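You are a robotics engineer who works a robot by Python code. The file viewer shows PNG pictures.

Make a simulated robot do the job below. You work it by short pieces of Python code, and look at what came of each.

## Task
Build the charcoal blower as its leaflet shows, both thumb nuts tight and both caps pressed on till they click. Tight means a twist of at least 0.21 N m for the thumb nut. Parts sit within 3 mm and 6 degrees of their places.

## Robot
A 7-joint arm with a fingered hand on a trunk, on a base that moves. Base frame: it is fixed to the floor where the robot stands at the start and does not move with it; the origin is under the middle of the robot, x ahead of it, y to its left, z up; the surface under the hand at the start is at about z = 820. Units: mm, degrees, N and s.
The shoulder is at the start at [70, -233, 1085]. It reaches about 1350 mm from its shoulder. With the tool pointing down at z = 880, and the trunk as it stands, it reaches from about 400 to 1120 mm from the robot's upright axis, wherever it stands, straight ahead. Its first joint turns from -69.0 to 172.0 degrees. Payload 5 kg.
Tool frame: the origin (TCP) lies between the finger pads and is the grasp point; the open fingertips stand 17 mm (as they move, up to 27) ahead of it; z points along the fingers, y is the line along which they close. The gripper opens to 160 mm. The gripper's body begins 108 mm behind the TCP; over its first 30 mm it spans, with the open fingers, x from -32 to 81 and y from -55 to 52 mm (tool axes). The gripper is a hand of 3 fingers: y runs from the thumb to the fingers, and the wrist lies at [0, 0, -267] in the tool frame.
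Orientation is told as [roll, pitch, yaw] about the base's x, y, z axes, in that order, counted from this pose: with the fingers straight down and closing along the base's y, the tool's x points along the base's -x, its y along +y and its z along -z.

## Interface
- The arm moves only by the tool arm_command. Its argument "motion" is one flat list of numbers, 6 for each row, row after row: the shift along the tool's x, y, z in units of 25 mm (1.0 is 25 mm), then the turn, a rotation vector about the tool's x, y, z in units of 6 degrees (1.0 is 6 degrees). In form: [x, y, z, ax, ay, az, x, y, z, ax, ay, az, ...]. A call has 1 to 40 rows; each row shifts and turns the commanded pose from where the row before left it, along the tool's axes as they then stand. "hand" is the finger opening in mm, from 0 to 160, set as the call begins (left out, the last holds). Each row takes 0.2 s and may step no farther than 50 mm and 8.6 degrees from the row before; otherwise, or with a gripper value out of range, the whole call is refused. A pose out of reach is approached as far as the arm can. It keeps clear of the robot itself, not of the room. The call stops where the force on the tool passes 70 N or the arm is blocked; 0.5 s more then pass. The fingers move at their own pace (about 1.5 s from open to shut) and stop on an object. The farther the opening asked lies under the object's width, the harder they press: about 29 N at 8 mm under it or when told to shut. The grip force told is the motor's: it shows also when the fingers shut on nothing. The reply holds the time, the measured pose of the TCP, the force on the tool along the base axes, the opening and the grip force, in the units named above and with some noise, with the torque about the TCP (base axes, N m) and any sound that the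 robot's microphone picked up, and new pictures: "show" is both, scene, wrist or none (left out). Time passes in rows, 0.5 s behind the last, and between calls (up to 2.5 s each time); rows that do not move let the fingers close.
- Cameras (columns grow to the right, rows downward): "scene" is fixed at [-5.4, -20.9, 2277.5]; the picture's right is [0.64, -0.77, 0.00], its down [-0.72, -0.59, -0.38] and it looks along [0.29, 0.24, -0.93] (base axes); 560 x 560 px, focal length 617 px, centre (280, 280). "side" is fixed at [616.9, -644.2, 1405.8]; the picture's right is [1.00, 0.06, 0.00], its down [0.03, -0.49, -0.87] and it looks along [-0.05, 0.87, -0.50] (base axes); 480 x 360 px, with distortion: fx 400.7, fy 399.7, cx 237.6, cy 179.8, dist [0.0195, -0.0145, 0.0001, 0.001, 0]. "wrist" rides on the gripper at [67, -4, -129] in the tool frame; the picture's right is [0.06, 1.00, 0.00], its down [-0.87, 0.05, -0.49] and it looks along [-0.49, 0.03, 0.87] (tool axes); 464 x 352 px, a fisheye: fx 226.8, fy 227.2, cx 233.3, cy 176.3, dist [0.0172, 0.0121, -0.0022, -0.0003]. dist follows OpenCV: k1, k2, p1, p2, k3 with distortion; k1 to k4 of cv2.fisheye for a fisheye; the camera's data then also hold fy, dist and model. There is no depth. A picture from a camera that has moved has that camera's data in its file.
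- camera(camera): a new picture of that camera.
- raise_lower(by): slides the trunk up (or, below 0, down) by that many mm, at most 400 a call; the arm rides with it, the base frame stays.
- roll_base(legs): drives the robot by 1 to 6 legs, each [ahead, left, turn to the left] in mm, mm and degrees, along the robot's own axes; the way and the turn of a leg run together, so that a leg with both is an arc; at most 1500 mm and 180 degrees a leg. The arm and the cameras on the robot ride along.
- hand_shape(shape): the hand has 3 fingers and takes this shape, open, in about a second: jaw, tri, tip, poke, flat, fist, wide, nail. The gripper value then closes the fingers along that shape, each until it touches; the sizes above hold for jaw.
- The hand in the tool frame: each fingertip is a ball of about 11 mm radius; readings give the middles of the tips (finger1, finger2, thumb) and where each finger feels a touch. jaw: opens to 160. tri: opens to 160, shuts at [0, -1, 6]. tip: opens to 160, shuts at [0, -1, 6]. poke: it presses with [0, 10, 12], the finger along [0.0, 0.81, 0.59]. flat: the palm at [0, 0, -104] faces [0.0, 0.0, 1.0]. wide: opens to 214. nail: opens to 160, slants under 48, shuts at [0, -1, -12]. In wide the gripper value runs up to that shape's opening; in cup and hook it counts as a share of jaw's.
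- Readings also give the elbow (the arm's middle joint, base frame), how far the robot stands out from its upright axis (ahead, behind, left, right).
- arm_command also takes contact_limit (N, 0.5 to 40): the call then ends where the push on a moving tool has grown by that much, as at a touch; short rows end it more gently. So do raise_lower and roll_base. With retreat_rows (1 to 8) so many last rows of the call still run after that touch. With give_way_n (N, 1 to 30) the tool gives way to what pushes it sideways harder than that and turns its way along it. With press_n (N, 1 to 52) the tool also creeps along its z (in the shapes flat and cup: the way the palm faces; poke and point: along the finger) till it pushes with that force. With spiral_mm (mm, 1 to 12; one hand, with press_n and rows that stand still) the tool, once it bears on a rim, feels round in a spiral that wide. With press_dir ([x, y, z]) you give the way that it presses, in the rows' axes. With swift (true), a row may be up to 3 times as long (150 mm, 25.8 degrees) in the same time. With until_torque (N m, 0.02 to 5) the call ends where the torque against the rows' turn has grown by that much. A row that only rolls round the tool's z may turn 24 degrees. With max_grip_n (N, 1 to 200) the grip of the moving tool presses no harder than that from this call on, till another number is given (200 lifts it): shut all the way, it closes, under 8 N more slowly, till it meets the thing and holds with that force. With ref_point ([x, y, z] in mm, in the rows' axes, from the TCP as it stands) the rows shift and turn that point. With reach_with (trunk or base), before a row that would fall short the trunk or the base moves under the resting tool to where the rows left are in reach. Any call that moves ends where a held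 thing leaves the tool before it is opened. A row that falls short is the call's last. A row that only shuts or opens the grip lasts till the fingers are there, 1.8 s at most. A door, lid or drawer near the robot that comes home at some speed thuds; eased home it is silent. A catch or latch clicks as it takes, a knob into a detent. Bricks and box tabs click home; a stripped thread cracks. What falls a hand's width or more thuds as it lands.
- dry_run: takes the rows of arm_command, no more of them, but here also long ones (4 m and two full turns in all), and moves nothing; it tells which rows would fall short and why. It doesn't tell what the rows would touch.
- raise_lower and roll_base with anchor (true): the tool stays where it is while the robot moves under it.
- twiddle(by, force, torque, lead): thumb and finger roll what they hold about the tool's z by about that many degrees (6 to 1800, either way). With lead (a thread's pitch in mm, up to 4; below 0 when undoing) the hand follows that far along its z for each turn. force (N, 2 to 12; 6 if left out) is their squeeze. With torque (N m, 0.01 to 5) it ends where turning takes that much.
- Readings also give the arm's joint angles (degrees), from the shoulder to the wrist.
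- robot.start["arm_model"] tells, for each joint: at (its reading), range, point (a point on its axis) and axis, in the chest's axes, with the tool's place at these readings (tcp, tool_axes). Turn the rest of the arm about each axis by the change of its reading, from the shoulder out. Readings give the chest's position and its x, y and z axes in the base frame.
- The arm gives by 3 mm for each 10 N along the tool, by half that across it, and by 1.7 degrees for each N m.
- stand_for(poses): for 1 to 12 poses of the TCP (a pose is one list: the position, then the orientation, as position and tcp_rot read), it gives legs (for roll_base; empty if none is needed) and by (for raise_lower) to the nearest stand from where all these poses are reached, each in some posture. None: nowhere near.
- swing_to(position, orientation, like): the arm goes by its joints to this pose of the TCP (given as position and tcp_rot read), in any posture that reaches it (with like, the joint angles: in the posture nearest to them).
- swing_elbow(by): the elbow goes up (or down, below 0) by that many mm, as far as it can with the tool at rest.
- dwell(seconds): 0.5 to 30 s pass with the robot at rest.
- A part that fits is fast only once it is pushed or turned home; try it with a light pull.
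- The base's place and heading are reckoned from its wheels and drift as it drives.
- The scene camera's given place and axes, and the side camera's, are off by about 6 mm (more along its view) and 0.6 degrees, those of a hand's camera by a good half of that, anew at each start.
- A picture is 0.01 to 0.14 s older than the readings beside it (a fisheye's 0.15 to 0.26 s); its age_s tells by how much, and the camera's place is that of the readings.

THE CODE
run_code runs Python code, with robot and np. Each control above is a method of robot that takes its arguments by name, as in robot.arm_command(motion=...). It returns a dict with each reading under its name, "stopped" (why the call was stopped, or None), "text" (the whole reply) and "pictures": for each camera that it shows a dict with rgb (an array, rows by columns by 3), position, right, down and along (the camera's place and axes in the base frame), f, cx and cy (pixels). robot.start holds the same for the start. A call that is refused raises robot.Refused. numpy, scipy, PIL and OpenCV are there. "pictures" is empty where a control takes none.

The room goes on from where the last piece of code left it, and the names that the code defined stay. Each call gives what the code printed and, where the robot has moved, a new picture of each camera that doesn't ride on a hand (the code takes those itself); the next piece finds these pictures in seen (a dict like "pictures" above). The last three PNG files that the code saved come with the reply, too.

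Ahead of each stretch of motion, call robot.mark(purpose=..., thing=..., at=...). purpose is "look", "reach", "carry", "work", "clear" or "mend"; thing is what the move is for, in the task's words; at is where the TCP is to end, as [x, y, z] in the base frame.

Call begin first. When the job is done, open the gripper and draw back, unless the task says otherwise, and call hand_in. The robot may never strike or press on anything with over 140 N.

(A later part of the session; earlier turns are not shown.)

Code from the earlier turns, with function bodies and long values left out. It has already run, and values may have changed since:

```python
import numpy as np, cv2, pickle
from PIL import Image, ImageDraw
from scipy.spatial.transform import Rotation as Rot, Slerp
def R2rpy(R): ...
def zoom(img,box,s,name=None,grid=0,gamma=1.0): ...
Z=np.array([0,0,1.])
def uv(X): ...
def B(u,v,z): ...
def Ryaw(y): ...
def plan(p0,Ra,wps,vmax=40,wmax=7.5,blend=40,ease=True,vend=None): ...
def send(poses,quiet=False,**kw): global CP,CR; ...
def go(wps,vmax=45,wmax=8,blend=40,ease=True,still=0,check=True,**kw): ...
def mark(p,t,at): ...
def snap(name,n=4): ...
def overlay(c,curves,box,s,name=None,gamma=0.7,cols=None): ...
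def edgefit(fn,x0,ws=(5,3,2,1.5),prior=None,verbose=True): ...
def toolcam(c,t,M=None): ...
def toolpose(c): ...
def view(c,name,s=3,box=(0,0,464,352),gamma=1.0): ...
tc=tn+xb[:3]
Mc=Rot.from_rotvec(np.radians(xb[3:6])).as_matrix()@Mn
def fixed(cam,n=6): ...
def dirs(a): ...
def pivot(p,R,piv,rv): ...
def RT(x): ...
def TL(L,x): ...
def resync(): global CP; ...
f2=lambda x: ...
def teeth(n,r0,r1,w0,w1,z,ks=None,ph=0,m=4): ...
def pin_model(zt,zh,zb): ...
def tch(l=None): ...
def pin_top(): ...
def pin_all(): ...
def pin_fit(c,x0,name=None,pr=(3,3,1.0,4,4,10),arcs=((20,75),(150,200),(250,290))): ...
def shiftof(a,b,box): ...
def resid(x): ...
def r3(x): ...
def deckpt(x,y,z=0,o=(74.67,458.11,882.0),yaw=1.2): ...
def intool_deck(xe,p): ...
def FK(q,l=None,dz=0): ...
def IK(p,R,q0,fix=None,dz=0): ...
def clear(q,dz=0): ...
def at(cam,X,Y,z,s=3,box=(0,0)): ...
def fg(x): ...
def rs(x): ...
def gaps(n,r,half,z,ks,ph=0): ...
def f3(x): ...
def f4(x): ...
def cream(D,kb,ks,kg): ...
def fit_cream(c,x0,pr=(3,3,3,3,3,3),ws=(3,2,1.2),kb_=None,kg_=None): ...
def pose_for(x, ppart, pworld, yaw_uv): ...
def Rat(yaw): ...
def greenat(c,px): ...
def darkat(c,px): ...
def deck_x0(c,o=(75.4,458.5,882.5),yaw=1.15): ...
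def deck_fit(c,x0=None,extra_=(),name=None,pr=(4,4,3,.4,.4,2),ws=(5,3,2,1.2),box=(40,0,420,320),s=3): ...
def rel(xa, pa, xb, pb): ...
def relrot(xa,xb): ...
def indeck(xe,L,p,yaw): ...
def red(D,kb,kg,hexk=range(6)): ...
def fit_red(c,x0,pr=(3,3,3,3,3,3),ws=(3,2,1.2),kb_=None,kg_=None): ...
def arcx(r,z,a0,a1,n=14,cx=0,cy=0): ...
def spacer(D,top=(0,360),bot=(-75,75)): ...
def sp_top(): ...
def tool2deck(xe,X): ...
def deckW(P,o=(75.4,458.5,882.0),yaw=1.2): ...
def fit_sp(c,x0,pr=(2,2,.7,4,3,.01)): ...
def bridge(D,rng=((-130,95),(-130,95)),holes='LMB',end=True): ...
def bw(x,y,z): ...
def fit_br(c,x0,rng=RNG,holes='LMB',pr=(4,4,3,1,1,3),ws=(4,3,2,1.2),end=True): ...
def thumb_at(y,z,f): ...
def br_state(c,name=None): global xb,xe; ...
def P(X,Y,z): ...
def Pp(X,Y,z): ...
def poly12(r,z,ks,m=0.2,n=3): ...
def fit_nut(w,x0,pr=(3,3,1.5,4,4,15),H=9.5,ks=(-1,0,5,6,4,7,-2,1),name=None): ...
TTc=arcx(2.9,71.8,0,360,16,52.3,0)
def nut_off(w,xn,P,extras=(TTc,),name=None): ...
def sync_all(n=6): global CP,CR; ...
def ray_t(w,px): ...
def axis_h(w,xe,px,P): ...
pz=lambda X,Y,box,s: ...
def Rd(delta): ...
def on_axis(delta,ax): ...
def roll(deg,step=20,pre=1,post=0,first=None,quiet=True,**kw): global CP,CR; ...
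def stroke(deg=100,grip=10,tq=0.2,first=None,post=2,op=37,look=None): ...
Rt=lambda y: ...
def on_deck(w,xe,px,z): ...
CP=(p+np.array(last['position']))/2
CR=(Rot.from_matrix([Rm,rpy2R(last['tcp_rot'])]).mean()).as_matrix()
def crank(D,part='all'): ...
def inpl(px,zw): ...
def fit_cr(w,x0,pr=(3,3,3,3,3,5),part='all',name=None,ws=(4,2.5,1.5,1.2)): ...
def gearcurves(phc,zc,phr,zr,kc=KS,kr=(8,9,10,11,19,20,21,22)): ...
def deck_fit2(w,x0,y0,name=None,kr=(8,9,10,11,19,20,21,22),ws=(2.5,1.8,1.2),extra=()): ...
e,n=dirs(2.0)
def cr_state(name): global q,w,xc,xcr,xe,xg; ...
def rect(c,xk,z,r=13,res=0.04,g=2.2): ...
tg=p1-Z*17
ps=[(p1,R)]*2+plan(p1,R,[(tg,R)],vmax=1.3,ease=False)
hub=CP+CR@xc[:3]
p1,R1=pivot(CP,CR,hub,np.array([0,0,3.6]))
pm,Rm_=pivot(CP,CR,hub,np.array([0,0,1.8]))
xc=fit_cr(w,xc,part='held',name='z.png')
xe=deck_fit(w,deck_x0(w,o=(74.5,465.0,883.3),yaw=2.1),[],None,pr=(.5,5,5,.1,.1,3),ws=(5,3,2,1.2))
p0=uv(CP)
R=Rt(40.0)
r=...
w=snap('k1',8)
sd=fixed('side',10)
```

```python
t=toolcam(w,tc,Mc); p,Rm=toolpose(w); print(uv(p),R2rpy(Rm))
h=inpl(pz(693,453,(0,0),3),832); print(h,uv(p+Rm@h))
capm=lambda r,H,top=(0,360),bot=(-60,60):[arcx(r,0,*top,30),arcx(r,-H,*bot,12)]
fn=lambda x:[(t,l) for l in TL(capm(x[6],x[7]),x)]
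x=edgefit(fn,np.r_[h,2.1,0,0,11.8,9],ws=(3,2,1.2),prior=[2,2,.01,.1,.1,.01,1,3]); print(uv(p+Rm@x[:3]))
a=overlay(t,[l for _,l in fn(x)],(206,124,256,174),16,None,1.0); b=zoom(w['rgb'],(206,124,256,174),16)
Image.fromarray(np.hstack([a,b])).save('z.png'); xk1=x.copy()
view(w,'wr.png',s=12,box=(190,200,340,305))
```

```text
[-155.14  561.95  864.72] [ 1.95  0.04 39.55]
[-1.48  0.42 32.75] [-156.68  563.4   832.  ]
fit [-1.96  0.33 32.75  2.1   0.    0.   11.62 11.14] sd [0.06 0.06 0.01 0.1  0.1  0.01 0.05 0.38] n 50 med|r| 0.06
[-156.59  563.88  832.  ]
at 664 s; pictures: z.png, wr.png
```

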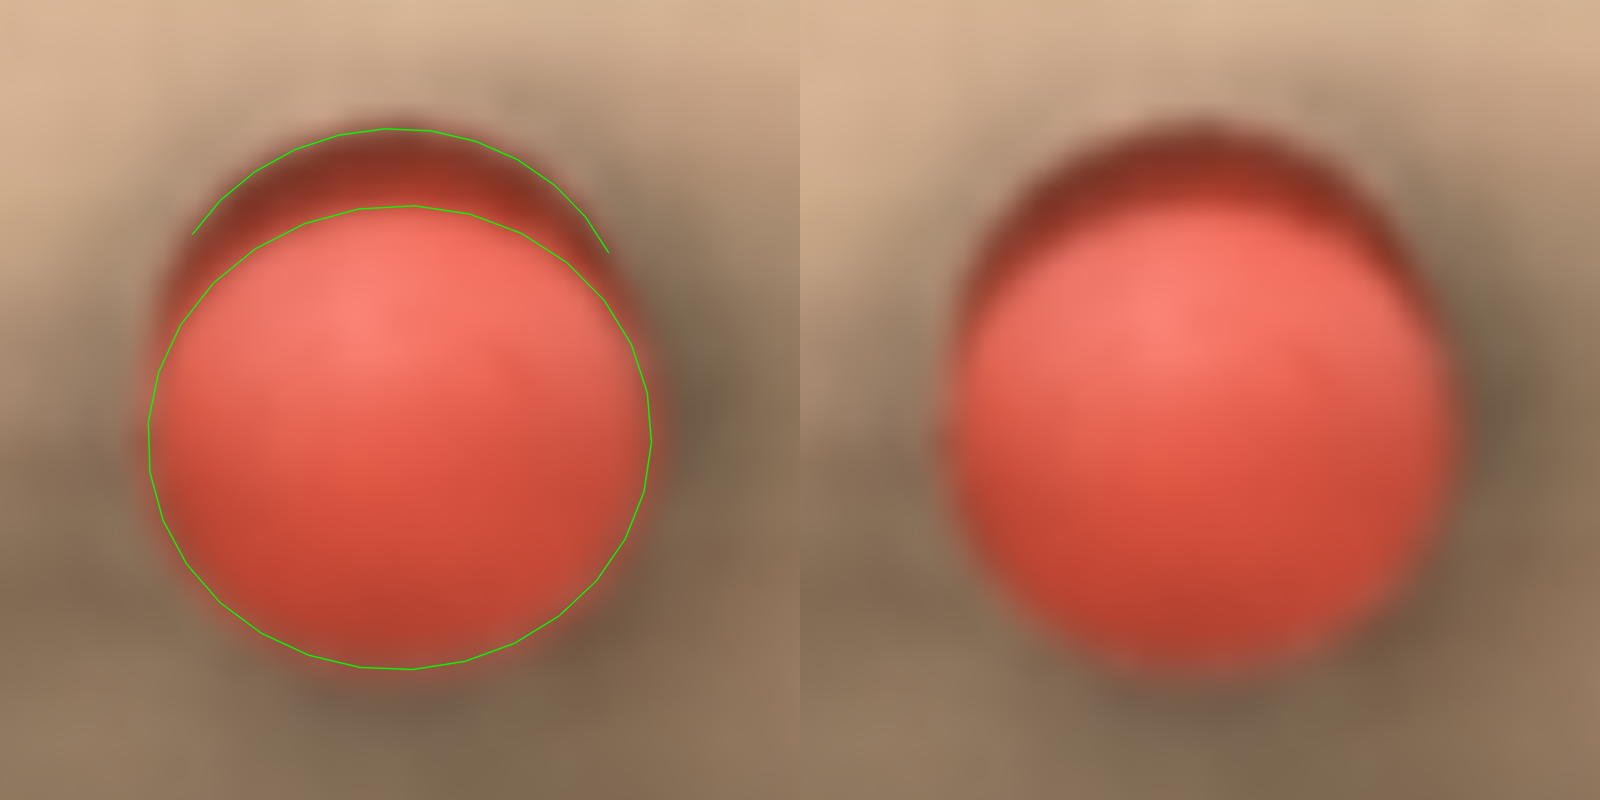

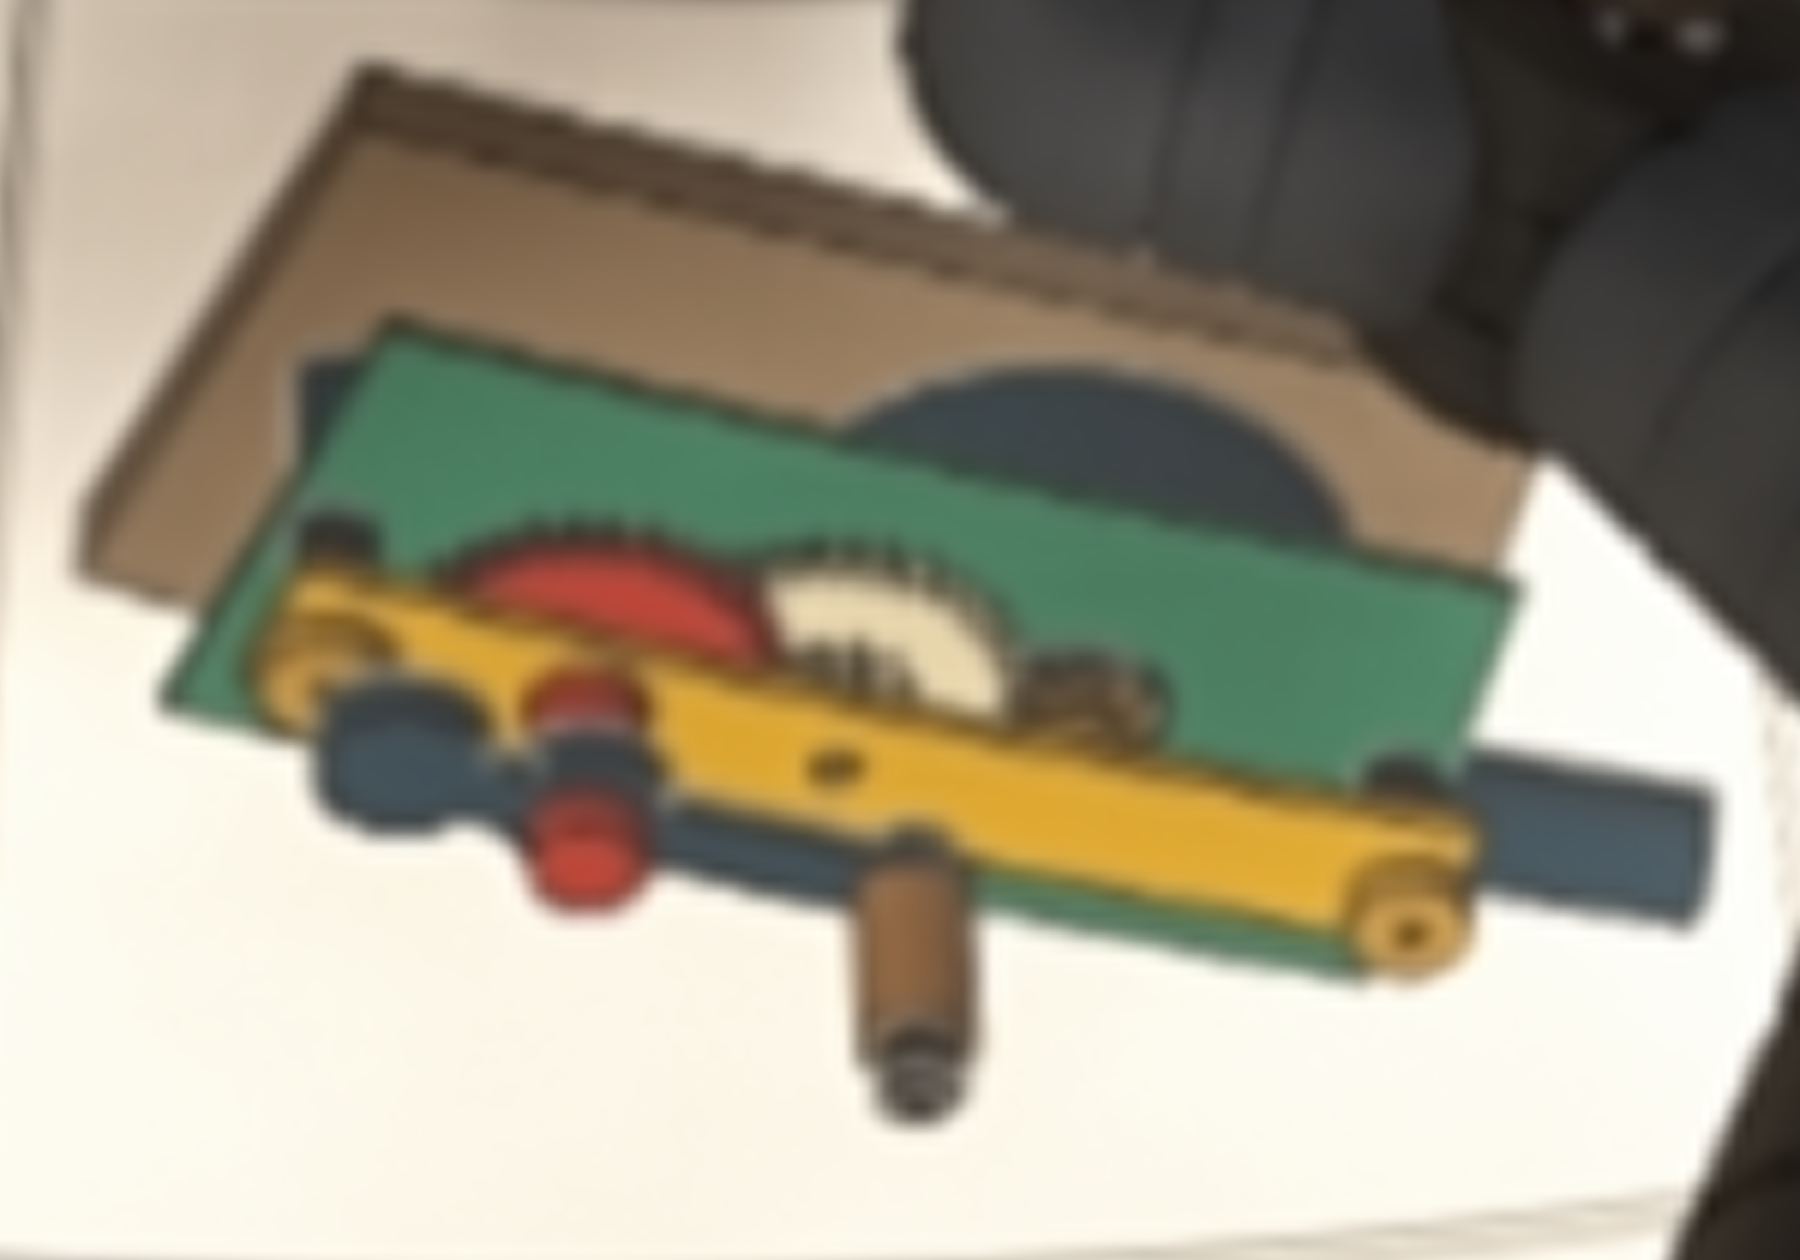

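```python
mark('reach','red cap',B(-154.8,564,820))
r=go([(B(-154.8,564,833),R)],vmax=12,still=1,hand=37)
r=go([(B(-154.8,564,816),R)],vmax=2,ease=False,contact_limit=2.5)
resync(); tch()
w=snap('k2',8); t=toolcam(w,tc,Mc)
fn=lambda x:[(t,l) for l in TL(capm(11.62,x[6]),x)]
x=edgefit(fn,np.r_[-0.5,2.5,-11.5,2.1,0,0,11],ws=(5,3,2,1.2),prior=[3,3,3,.1,.1,.01,2]); p,Rm=toolpose(w); print(uv(p),uv(p+Rm@x[:3]))
overlay(t,[l for _,l in fn(x)],(175,130,295,220),10,'z.png',1.0); xk2=x.copy()
```

```text
t=665.3 uv=[-154.54  562.89  830.7 ] rot=[2.2, -0.1, 39.6] F=[-0.4, -1.1, 0.6] T=[0.03, 0.0, 0.0] w=36.0 g=0.0 stop=None
   tips [[15.3, 28.5, -11.9], [-15.5, 29.2, -11.7], [0.5, -31.4, -12.8]] J [96.2, 19.2, -120.5, 112.9, -59.4, -5.3, 83.7] ["joints allow a turn about the tool's z of: [90.0, -260.0]"]
   meas-cmd [ 0.26 -1.11 -2.3 ] [-0.09 -0.2  -0.4 ]
t=667.5 uv=[-154.22  561.08  819.7 ] rot=[2.0, -0.1, 39.6] F=[0.5, -0.3, 1.4] T=[-0.06, -0.02, -0.01] w=36.5 g=0.2 stop=stopped in row 9: the force on the tool changed by as much as was asked; the commanded pose now lies on the row's line, as far along as the tool got
   tips [[15.3, 28.5, -11.9], [-15.5, 29.2, -11.7], [0.5, -31.4, -12.8]] J [95.2, 19.0, -120.8, 112.3, -59.1, -6.0, 83.3] ['touch: [-, -, [0.3, -31.1, -1.9]]', "joints allow a turn about the tool's z of: [90.0, -260.0]", "stopped in row 9: the force on the tool changed by as much as was asked; the commanded pose now lies on the row's line, as far along as the tool got"]
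   meas-cmd [ 0.58 -2.92  3.7 ] [-0.24 -0.33 -0.4 ]
 | - | - | at [0.3, -31.1, -1.9] d[-0.2, 0.3, 10.9] r10.9 el88
fit [ -0.5    3.05 -12.57   2.11   0.01   0.    11.16] sd [0.25 0.06 0.47 0.1  0.1  0.01 0.24] n 49 med|r| 0.12
[-153.89  561.35  819.39] [-156.51  561.86  832.05]
at 667 s; pictures: scene, side, z.png
```

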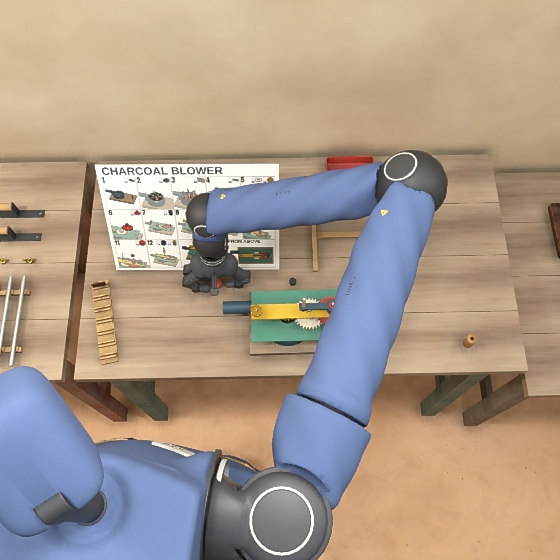

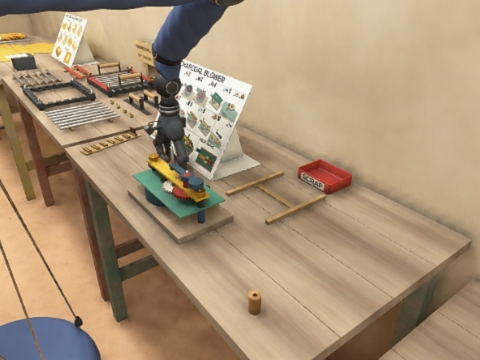

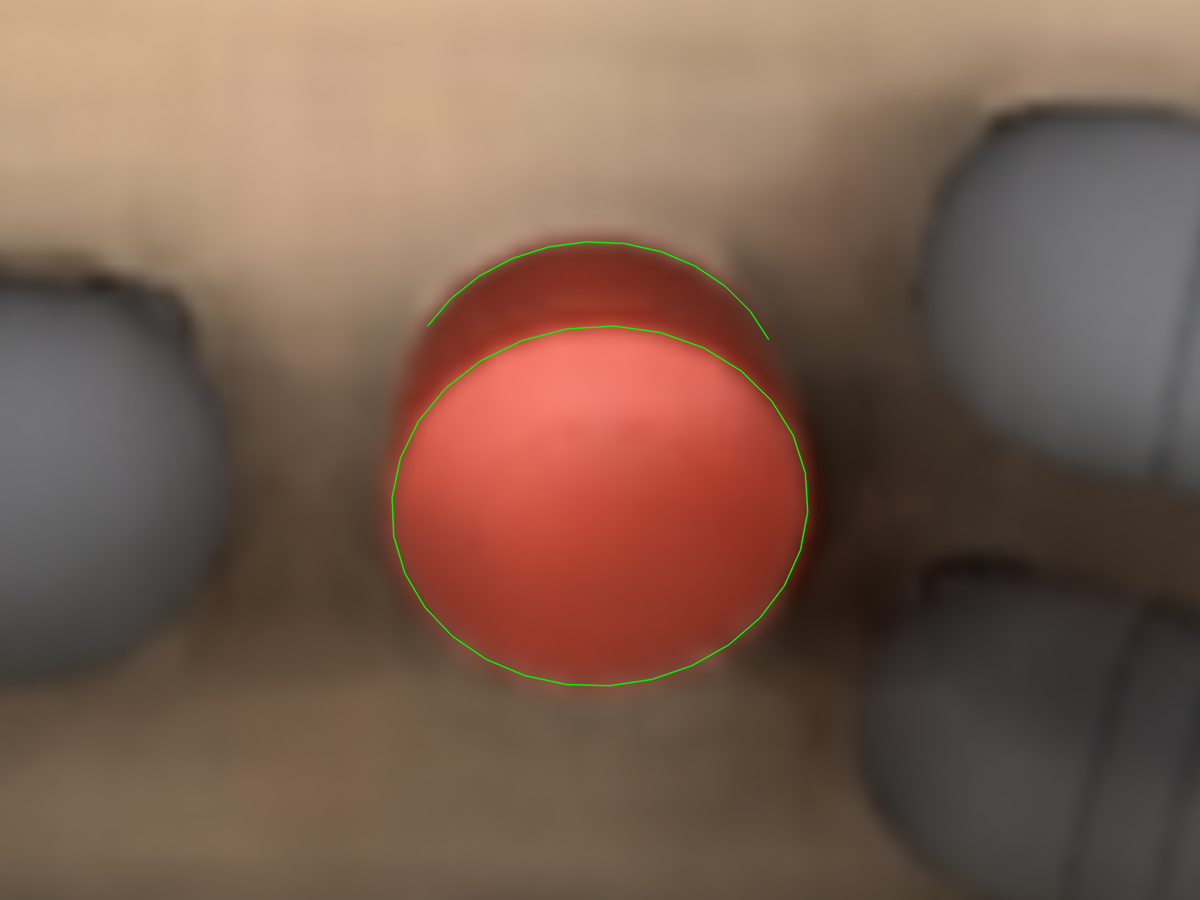

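```python
r=send([(CP,CR)]*7,hand=0,max_grip_n=14,press_n=3); resync(); tch()
w0=snap('k3a',4)
p0=uv(CP); mark('carry','red cap',B(p0[0],p0[1],846))
r=go([(B(p0[0],p0[1]-2,846),R)],vmax=8,still=3); tch()
w=snap('k3',8); t=toolcam(w,tc,Mc)
def fit_cap(w,x0,r=11.62,H=11.16,arcs=((-25,55),(150,215),(-100,-80)),bot=(-25,50),pr=(2,2,1,3,3,.01)):
    t=toolcam(w,tc,Mc)
    L=[arcx(r,0,a,b,max(4,int((b-a)/7))) for a,b in arcs]+[arcx(r,-H,*bot,12)]
    x=edgefit(lambda x:[(t,l) for l in TL(L,x)],np.array(x0[:6],float),ws=(4,2.5,1.5,1.2),prior=list(pr))
    return x,overlay(t,TL(L,x),(195,135,275,215),10,None,0.9)
x0_,a=fit_cap(w0,xk2); xk,b=fit_cap(w,x0_)
Image.fromarray(np.hstack([a,b])).save('z.png')
```

```text
t=670.6 uv=[-155.02  563.42  819.2 ] rot=[2.2, 0.0, 39.7] F=[1.0, -0.5, 3.1] T=[0.01, -0.03, -0.02] w=11.7 g=14.2 stop=None
   tips [[14.0, 14.5, -12.2], [-14.9, 15.1, -12.3], [-0.1, -20.1, -14.3]] J [95.1, 19.1, -120.8, 112.2, -59.0, -6.1, 83.1] ['mean force: [0.3, 0.01, 2.8]', 'touch: [[9.5, 8.4, -11.2], [-9.2, 9.2, -9.2], [-1.1, -11.4, -12.6]]', "joints allow a turn about the tool's z of: [90.0, -260.0]"]
   meas-cmd [-0.22 -0.58 -0.34] [-0.15 -0.13 -0.3 ]
 | at [9.5, 8.4, -11.2] d[-4.5, -6.1, 1.0] r7.6 el8 | at [-9.2, 9.2, -9.2] d[5.7, -5.9, 3.1] r8.8 el21 | at [-1.1, -11.4, -12.6] d[-1.0, 8.7, 1.7] r8.9 el11
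t=672.3 uv=[-154.54  560.69  844.  ] rot=[2.2, 0.0, 39.7] F=[-0.4, -0.1, 0.2] T=[0.04, 0.0, -0.02] w=11.3 g=14.0 stop=None
   tips [[14.0, 14.5, -12.2], [-15.3, 16.6, -11.4], [-0.1, -20.1, -14.3]] J [96.7, 19.7, -119.5, 113.8, -60.5, -4.8, 84.2] ['mean force: [0.19, 0.07, -0.08]', 'touch: [[9.2, 8.7, -10.4], [-9.9, 8.8, -9.7], [-0.7, -9.3, -12.5]]', "joints allow a turn about the tool's z of: [90.0, -260.0]"]
   meas-cmd [ 0.26 -1.31 -2.  ] [-0.15 -0.13 -0.3 ]
 | at [9.2, 8.7, -10.4] d[-4.8, -5.8, 1.8] r7.7 el13 | at [-9.9, 8.8, -9.7] d[5.4, -7.8, 1.7] r9.6 el10 | at [-0.7, -9.3, -12.5] d[-0.6, 10.8, 1.8] r11.0 el9
fit [  0.25   2.3  -14.57   3.68   0.61   0.  ] sd [0.2  0.08 0.4  0.95 0.47 0.01] n 41 med|r| 0.11
fit [ -0.96   2.57 -11.79   2.7    1.8    0.  ] sd [0.21 0.08 0.43 0.96 0.51 0.01] n 42 med|r| 0.11
at 672 s; pictures: scene, side, z.png
```

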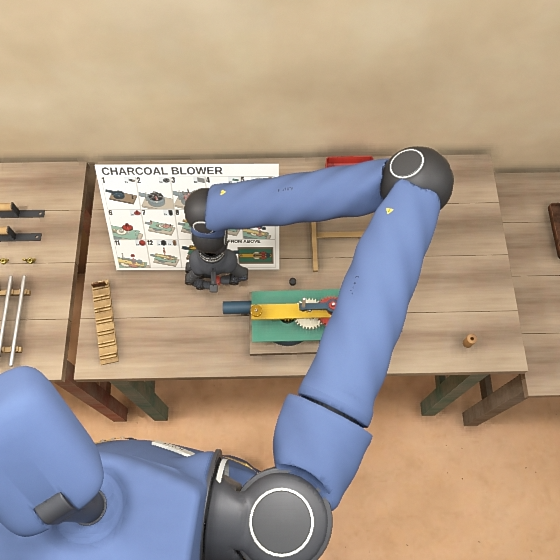

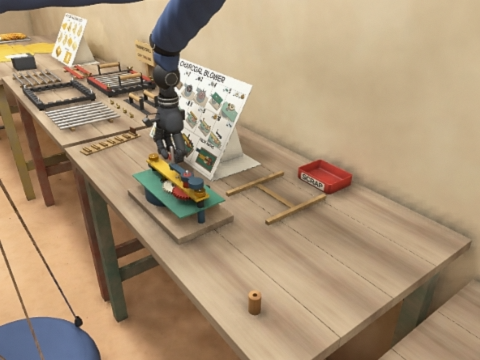

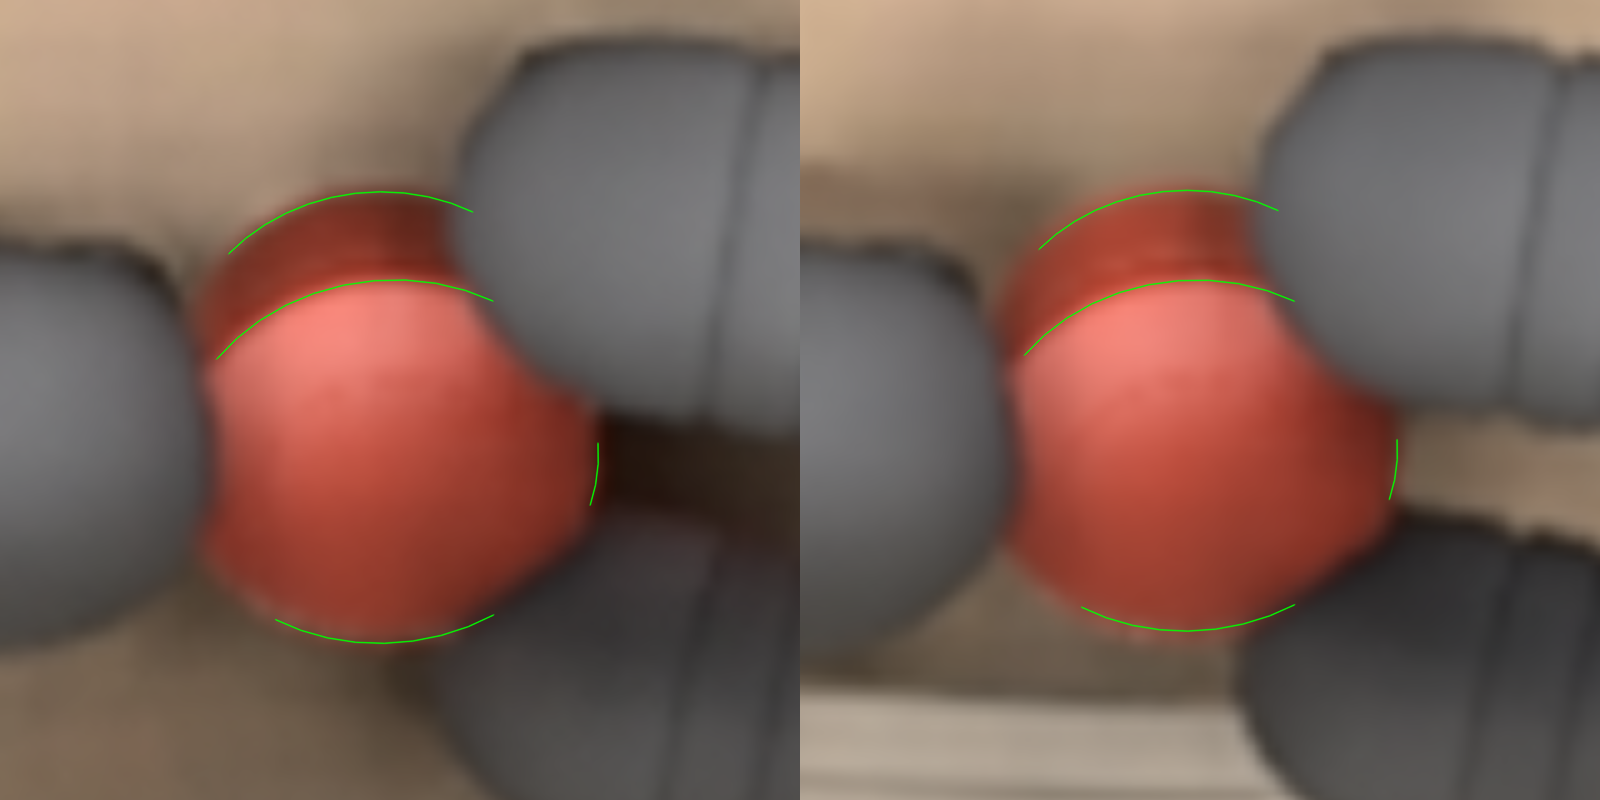

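```python
xk=np.array([-0.5,2.45,-12.8,2.3,0,0]); HK=11.2
R=Ryaw(131.2)@Rot.from_rotvec(np.radians([-2.3,0,0])).as_matrix()
tg=B(129.0,464.3,987)
mark('carry','red cap',tg)
r=go([(B(-145,552,935),Rt(48)),(B(-30,540,1012),Rt(78)),(B(110,495,1012),Rt(120)),(tg,R)],vmax=42,blend=35,still=3); tch()
w=snap('k4',8)
xe=deck_fit(w,deck_x0(w,o=(76.5,461,884),yaw=1.8),[],'wr.png',pr=(5,5,4,.1,.1,3),ws=(8,5,3,2,1.2))
t=toolcam(w,tc,Mc)
x_,b=fit_cap(w,xk,pr=(2,2,.05,.05,.05,.01))
a=overlay(t,TL([TTc],xe),(200,105,270,185),10,None,1.0)
Image.fromarray(np.hstack([a,b])).save('z.png')
```

```text
t=676.1 uv=[128.28 461.73 986.1 ] rot=[2.5, 0.3, 131.0] F=[0.3, -0.8, 0.4] T=[0.0, -0.03, 0.01] w=10.8 g=13.9 stop=None
   tips [[14.0, 14.5, -12.2], [-15.2, 15.0, -12.3], [-0.1, -20.1, -14.3]] J [116.8, 51.7, -126.9, 131.8, -69.4, 4.3, -23.1] ['mean force: [0.37, -0.04, 0.02]', 'touch: [[8.5, 8.1, -11.6], [-8.5, 9.3, -9.5], [-0.6, -11.0, -13.7]]', "joints allow a turn about the tool's z of: [190.0, -150.0]"]
   meas-cmd [-0.72 -2.57 -0.9 ] [-0.36 -0.05 -0.2 ]
 | at [8.5, 8.1, -11.6] d[-5.5, -6.4, 0.6] r8.5 el4 | at [-8.5, 9.3, -9.5] d[6.7, -5.7, 2.8] r9.2 el18 | at [-0.6, -11.0, -13.7] d[-0.5, 9.1, 0.6] r9.1 el4
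fit [-53.1   -4.22 102.44   2.27  -0.33  -0.66] sd [0.07 0.06 0.13 0.1  0.07 0.03] n 114 med|r| 0.09
deck origin [ 75.93 462.77 884.47] yaw 2.42
fit [ -0.5    2.17 -12.8    2.31   0.01   0.  ] sd [0.06 0.08 0.05 0.05 0.05 0.01] n 41 med|r| 0.09
at 676 s; pictures: scene, side, wr.png, z.png
```

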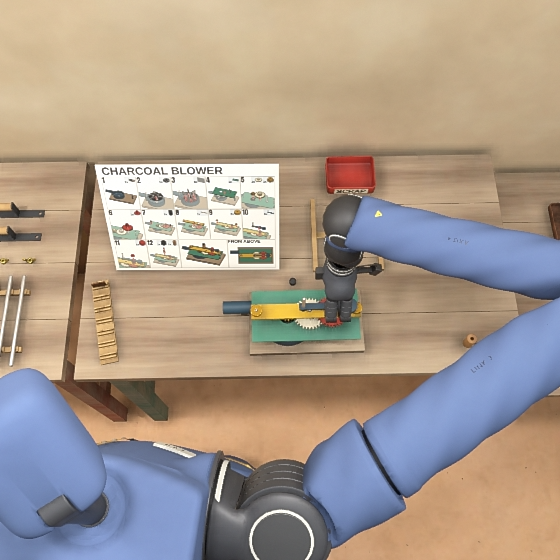

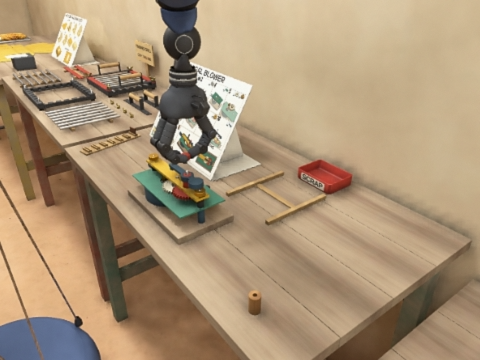

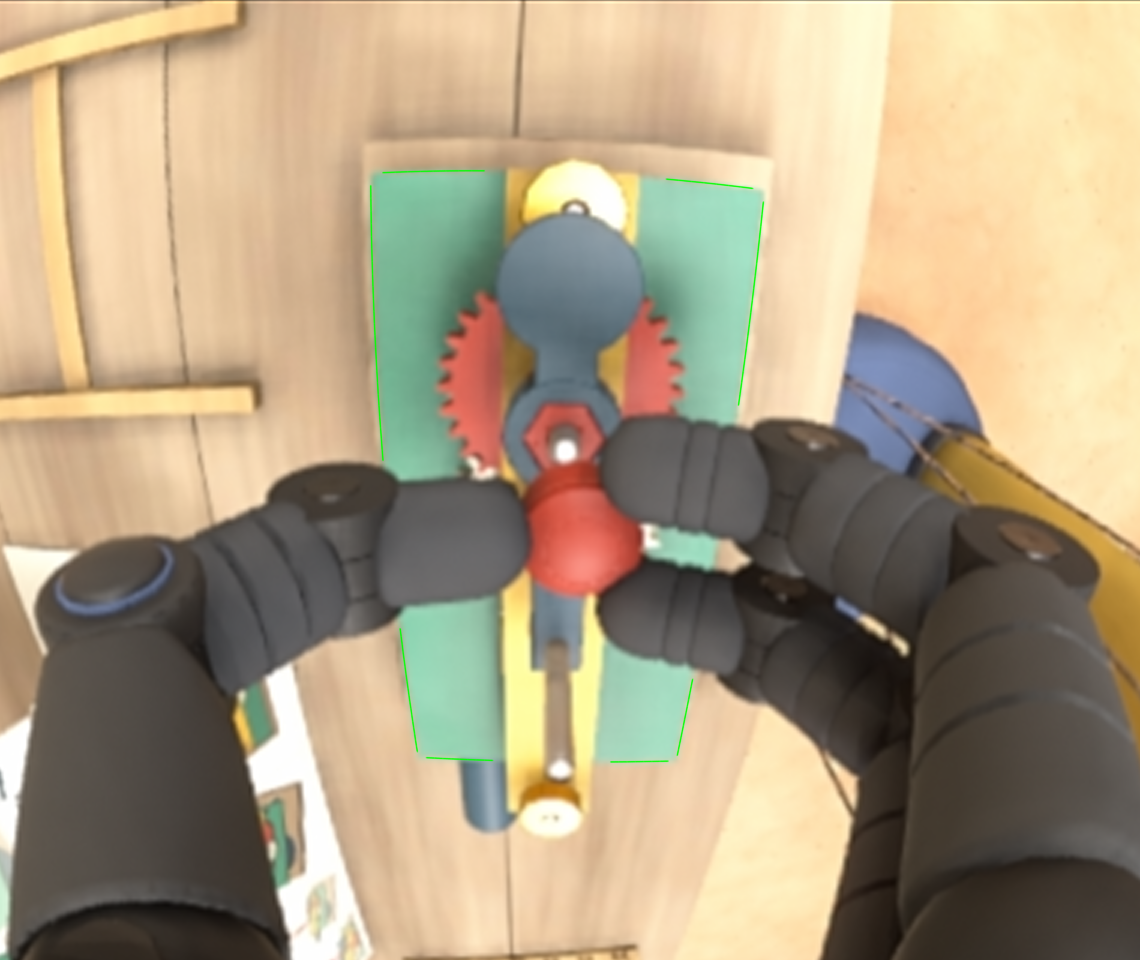

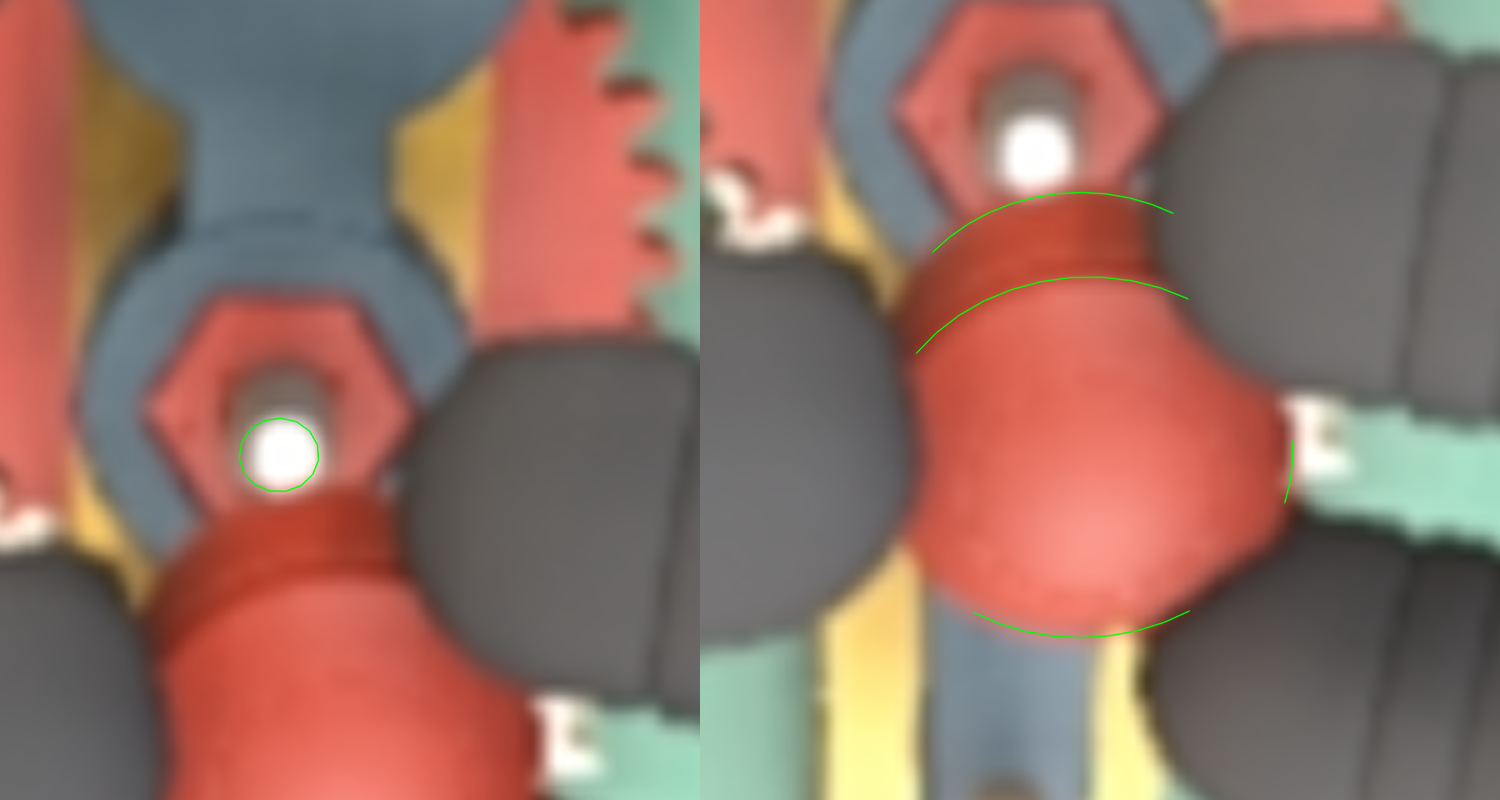

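```python
xk=x_.copy()
PT=on_deck(w,xe,pz(285,455,(200,105),10),71.8); print(PT)
def capq(xe,xk,P,H): return tool2deck(xe,RT(xk)@np.array([0,0,-H])+xk[:3])-P
q=capq(xe,xk,PT,HK); print(q)
e,n=dirs(2.3)
tg=CP-(e*q[0]+n*q[1])*0.9-Z*(q[2]-2.5)
mark('carry','red cap',tg)
r=go([(tg,R)],vmax=8,still=3); tch()
w=snap('k5',8)
xe=deck_fit(w,deck_x0(w,o=(75.9,462.7,884.4),yaw=2.4),[],'wr.png',pr=(5,5,4,.1,.1,3),ws=(5,3,2,1.2))
x_,b=fit_cap(w,xk,pr=(2,2,.05,.05,.05,.01)); Image.fromarray(b).save('z.png')
q=capq(xe,xk,PT,HK); print(q)
```

```text
[52.29 -0.47 71.8 ]
[-0.34 -1.95 32.71]
t=678.0 uv=[128.87 462.92 954.5 ] rot=[2.5, 0.3, 131.0] F=[0.1, -0.2, 0.1] T=[-0.02, 0.0, -0.01] w=10.8 g=13.8 stop=None
   tips [[14.0, 14.5, -12.2], [-15.2, 15.0, -12.3], [-0.1, -20.1, -14.3]] J [113.5, 51.3, -127.4, 130.7, -68.0, 1.3, -23.8] ['mean force: [-0.22, 0.05, 0.0]', 'touch: [[9.1, 8.1, -10.8], [-8.6, 8.0, -9.1], [-0.2, -11.5, -13.2]]', "joints allow a turn about the tool's z of: [190.0, -150.0]"]
   meas-cmd [-0.36 -3.14 -2.29] [-0.36 -0.05 -0.2 ]
 | at [9.1, 8.1, -10.8] d[-4.9, -6.4, 1.4] r8.2 el10 | at [-8.6, 8.0, -9.1] d[6.6, -7.0, 3.2] r10.1 el18 | at [-0.2, -11.5, -13.2] d[-0.1, 8.6, 1.1] r8.7 el7
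fit [-53.01  -1.93  72.42   2.32  -0.2   -0.07] sd [0.07 0.05 0.11 0.09 0.06 0.03] n 115 med|r| 0.09
deck origin [ 76.28 463.45 884.35] yaw 1.83
fit [ -0.59   2.25 -12.79   2.31   0.02   0.  ] sd [0.06 0.08 0.05 0.05 0.05 0.01] n 38 med|r| 0.12
[-0.04 -0.23  2.49]
at 678 s; pictures: scene, side, wr.png, z.png
```

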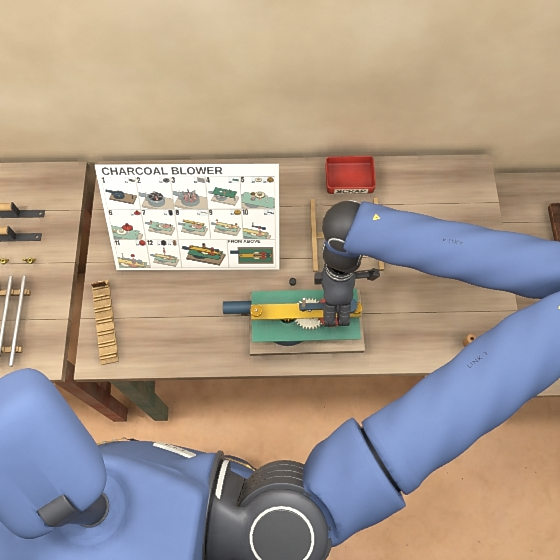

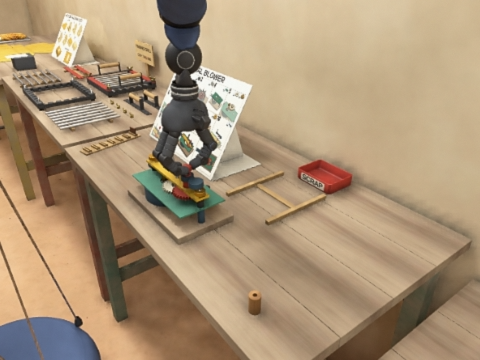

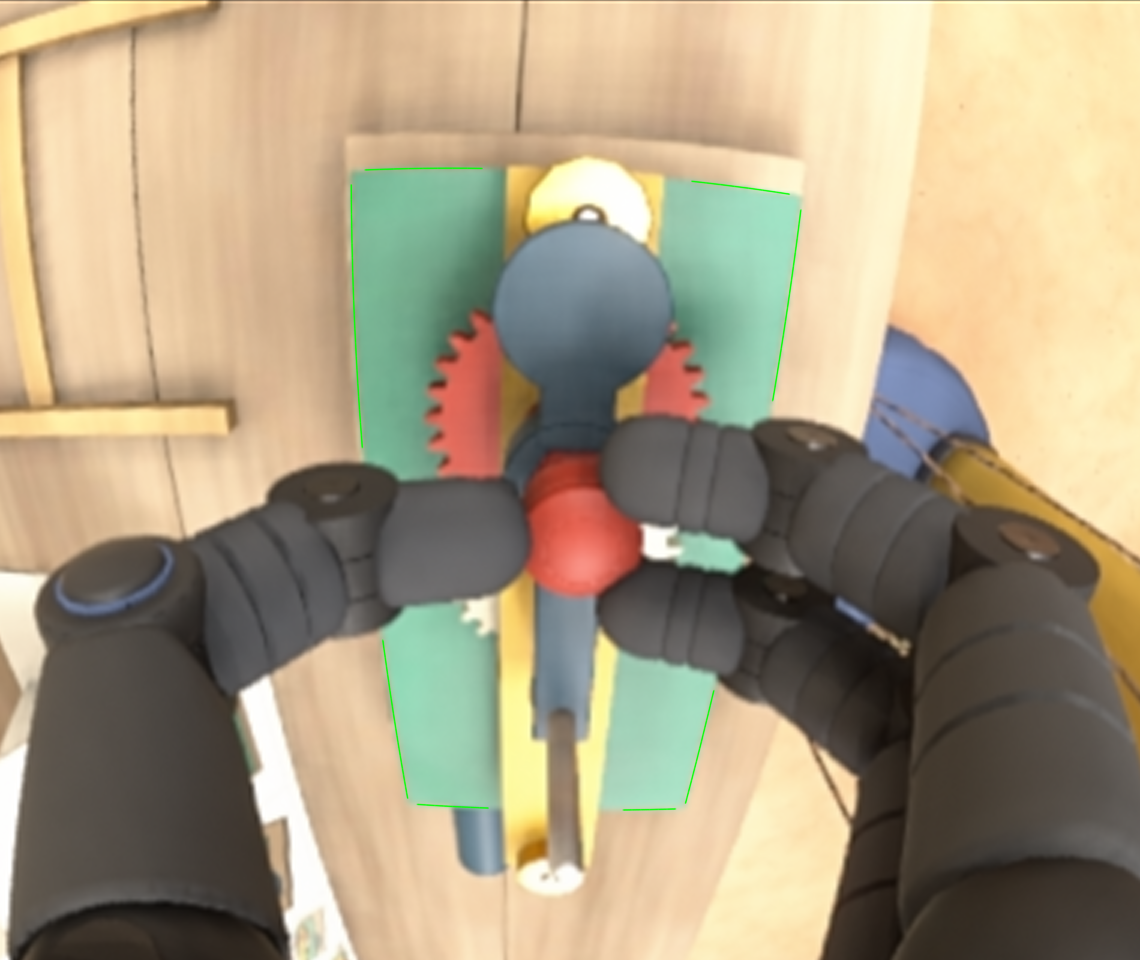

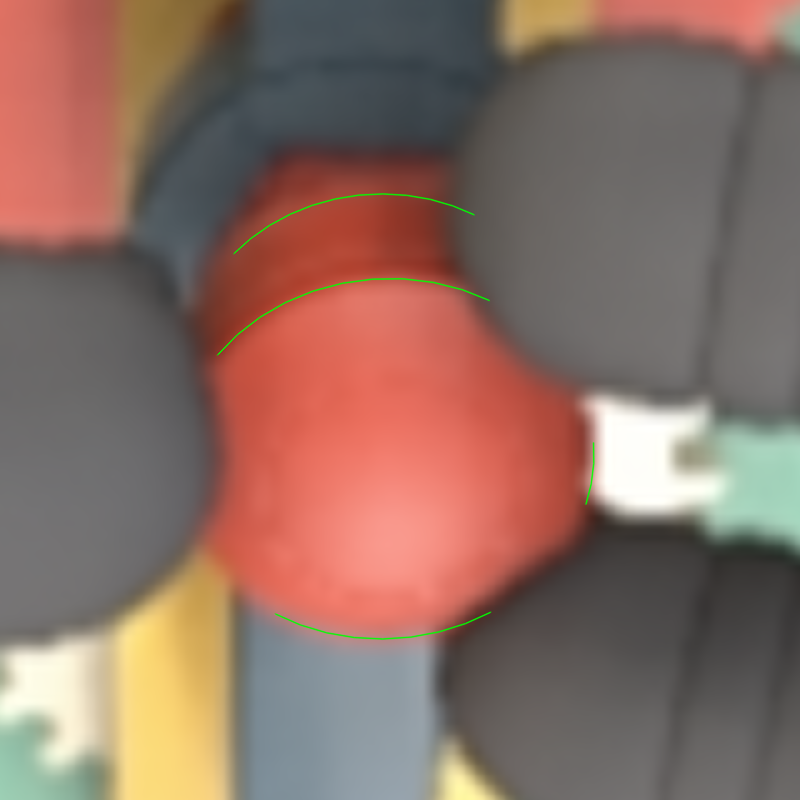

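```python
p1=CP+n*0.15-Z*1.0; tg=p1-Z*13; mark('carry','red cap',p1-Z*10)
ps=[(p1,R)]+plan(p1,R,[(tg,R)],vmax=1.3,ease=False)
r=send(ps,contact_limit=5)
if r['stopped']: resync()
tch(); print(r['text'][-260:])
def cap_state(name,o=(76.3,463.4,883)):
    global w,xe,q,x_
    w=snap(name,6)
    xe=deck_fit(w,deck_x0(w,o=o,yaw=1.85),[],None,pr=(5,5,4,.1,.1,3),ws=(5,3,2,1.2))
    x_,b=fit_cap(w,xk,pr=(2,2,.05,.05,.05,.01))
    q=capq(xe,xk,PT,HK); print('as held',q,'as seen',capq(xe,x_,PT,HK))
    sd=fixed('side',10); a=zoom(sd['rgb'],(165,145,215,195),16)
    Image.fromarray(np.hstack([b,a])).save('z.png')
cap_state('k6')
```

```text
t=680.5 uv=[128.32 463.51 947.7 ] rot=[2.5, 0.3, 131.0] F=[0.0, 0.4, 3.2] T=[-0.03, 0.04, -0.01] w=11.3 g=13.6 stop=stopped in row 10: the force on the tool changed by as much as was asked; the commanded pose now lies on the row's line, as far along as the tool got
   tips [[14.0, 14.5, -12.2], [-15.2, 15.0, -12.3], [-0.1, -20.1, -14.3]] J [112.6, 51.3, -127.5, 130.3, -67.6, 0.5, -24.1] ['touch: [[9.5, 8.3, -11.4], [-8.4, 8.9, -8.4], [-0.8, -10.9, -13.5]]', "joints allow a turn about the tool's z of: [190.0, -150.0]", "stopped in row 10: the force on the tool changed by as much as was asked; the commanded pose now lies on the row's line, as far along as the tool got"]
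   meas-cmd [-0.91 -2.71  4.91] [-0.36 -0.05 -0.2 ]
 | at [9.5, 8.3, -11.4] d[-4.5, -6.2, 0.8] r7.7 el6 | at [-8.4, 8.9, -8.4] d[6.8, -6.1, 3.9] r9.9 el23 | at [-0.8, -10.9, -13.5] d[-0.7, 9.2, 0.8] r9.3 el5
9.8, 142.7, 1359.2]
chest axes: [[0.8409, 0.5412, -0.0036], [-0.5412, 0.8409, 0.0045], [0.0055, -0.0018, 1.0]]
stopped in row 10: the force on the tool changed by as much as was asked; the commanded pose now lies on the row's line, as far along as the tool got
fit [-53.28  -1.2   64.25   2.34  -0.28  -0.12] sd [0.07 0.06 0.1  0.1  0.05 0.03] n 115 med|r| 0.08
deck origin [ 76.02 463.19 882.83] yaw 1.88
fit [ -0.64   2.13 -12.81   2.31   0.02   0.  ] sd [0.07 0.1  0.05 0.05 0.05 0.01] n 42 med|r| 0.21
as held [ 0.16  0.14 -5.62] as seen [ 0.03  0.18 -5.61]
at 680 s; pictures: scene, side, z.png
```

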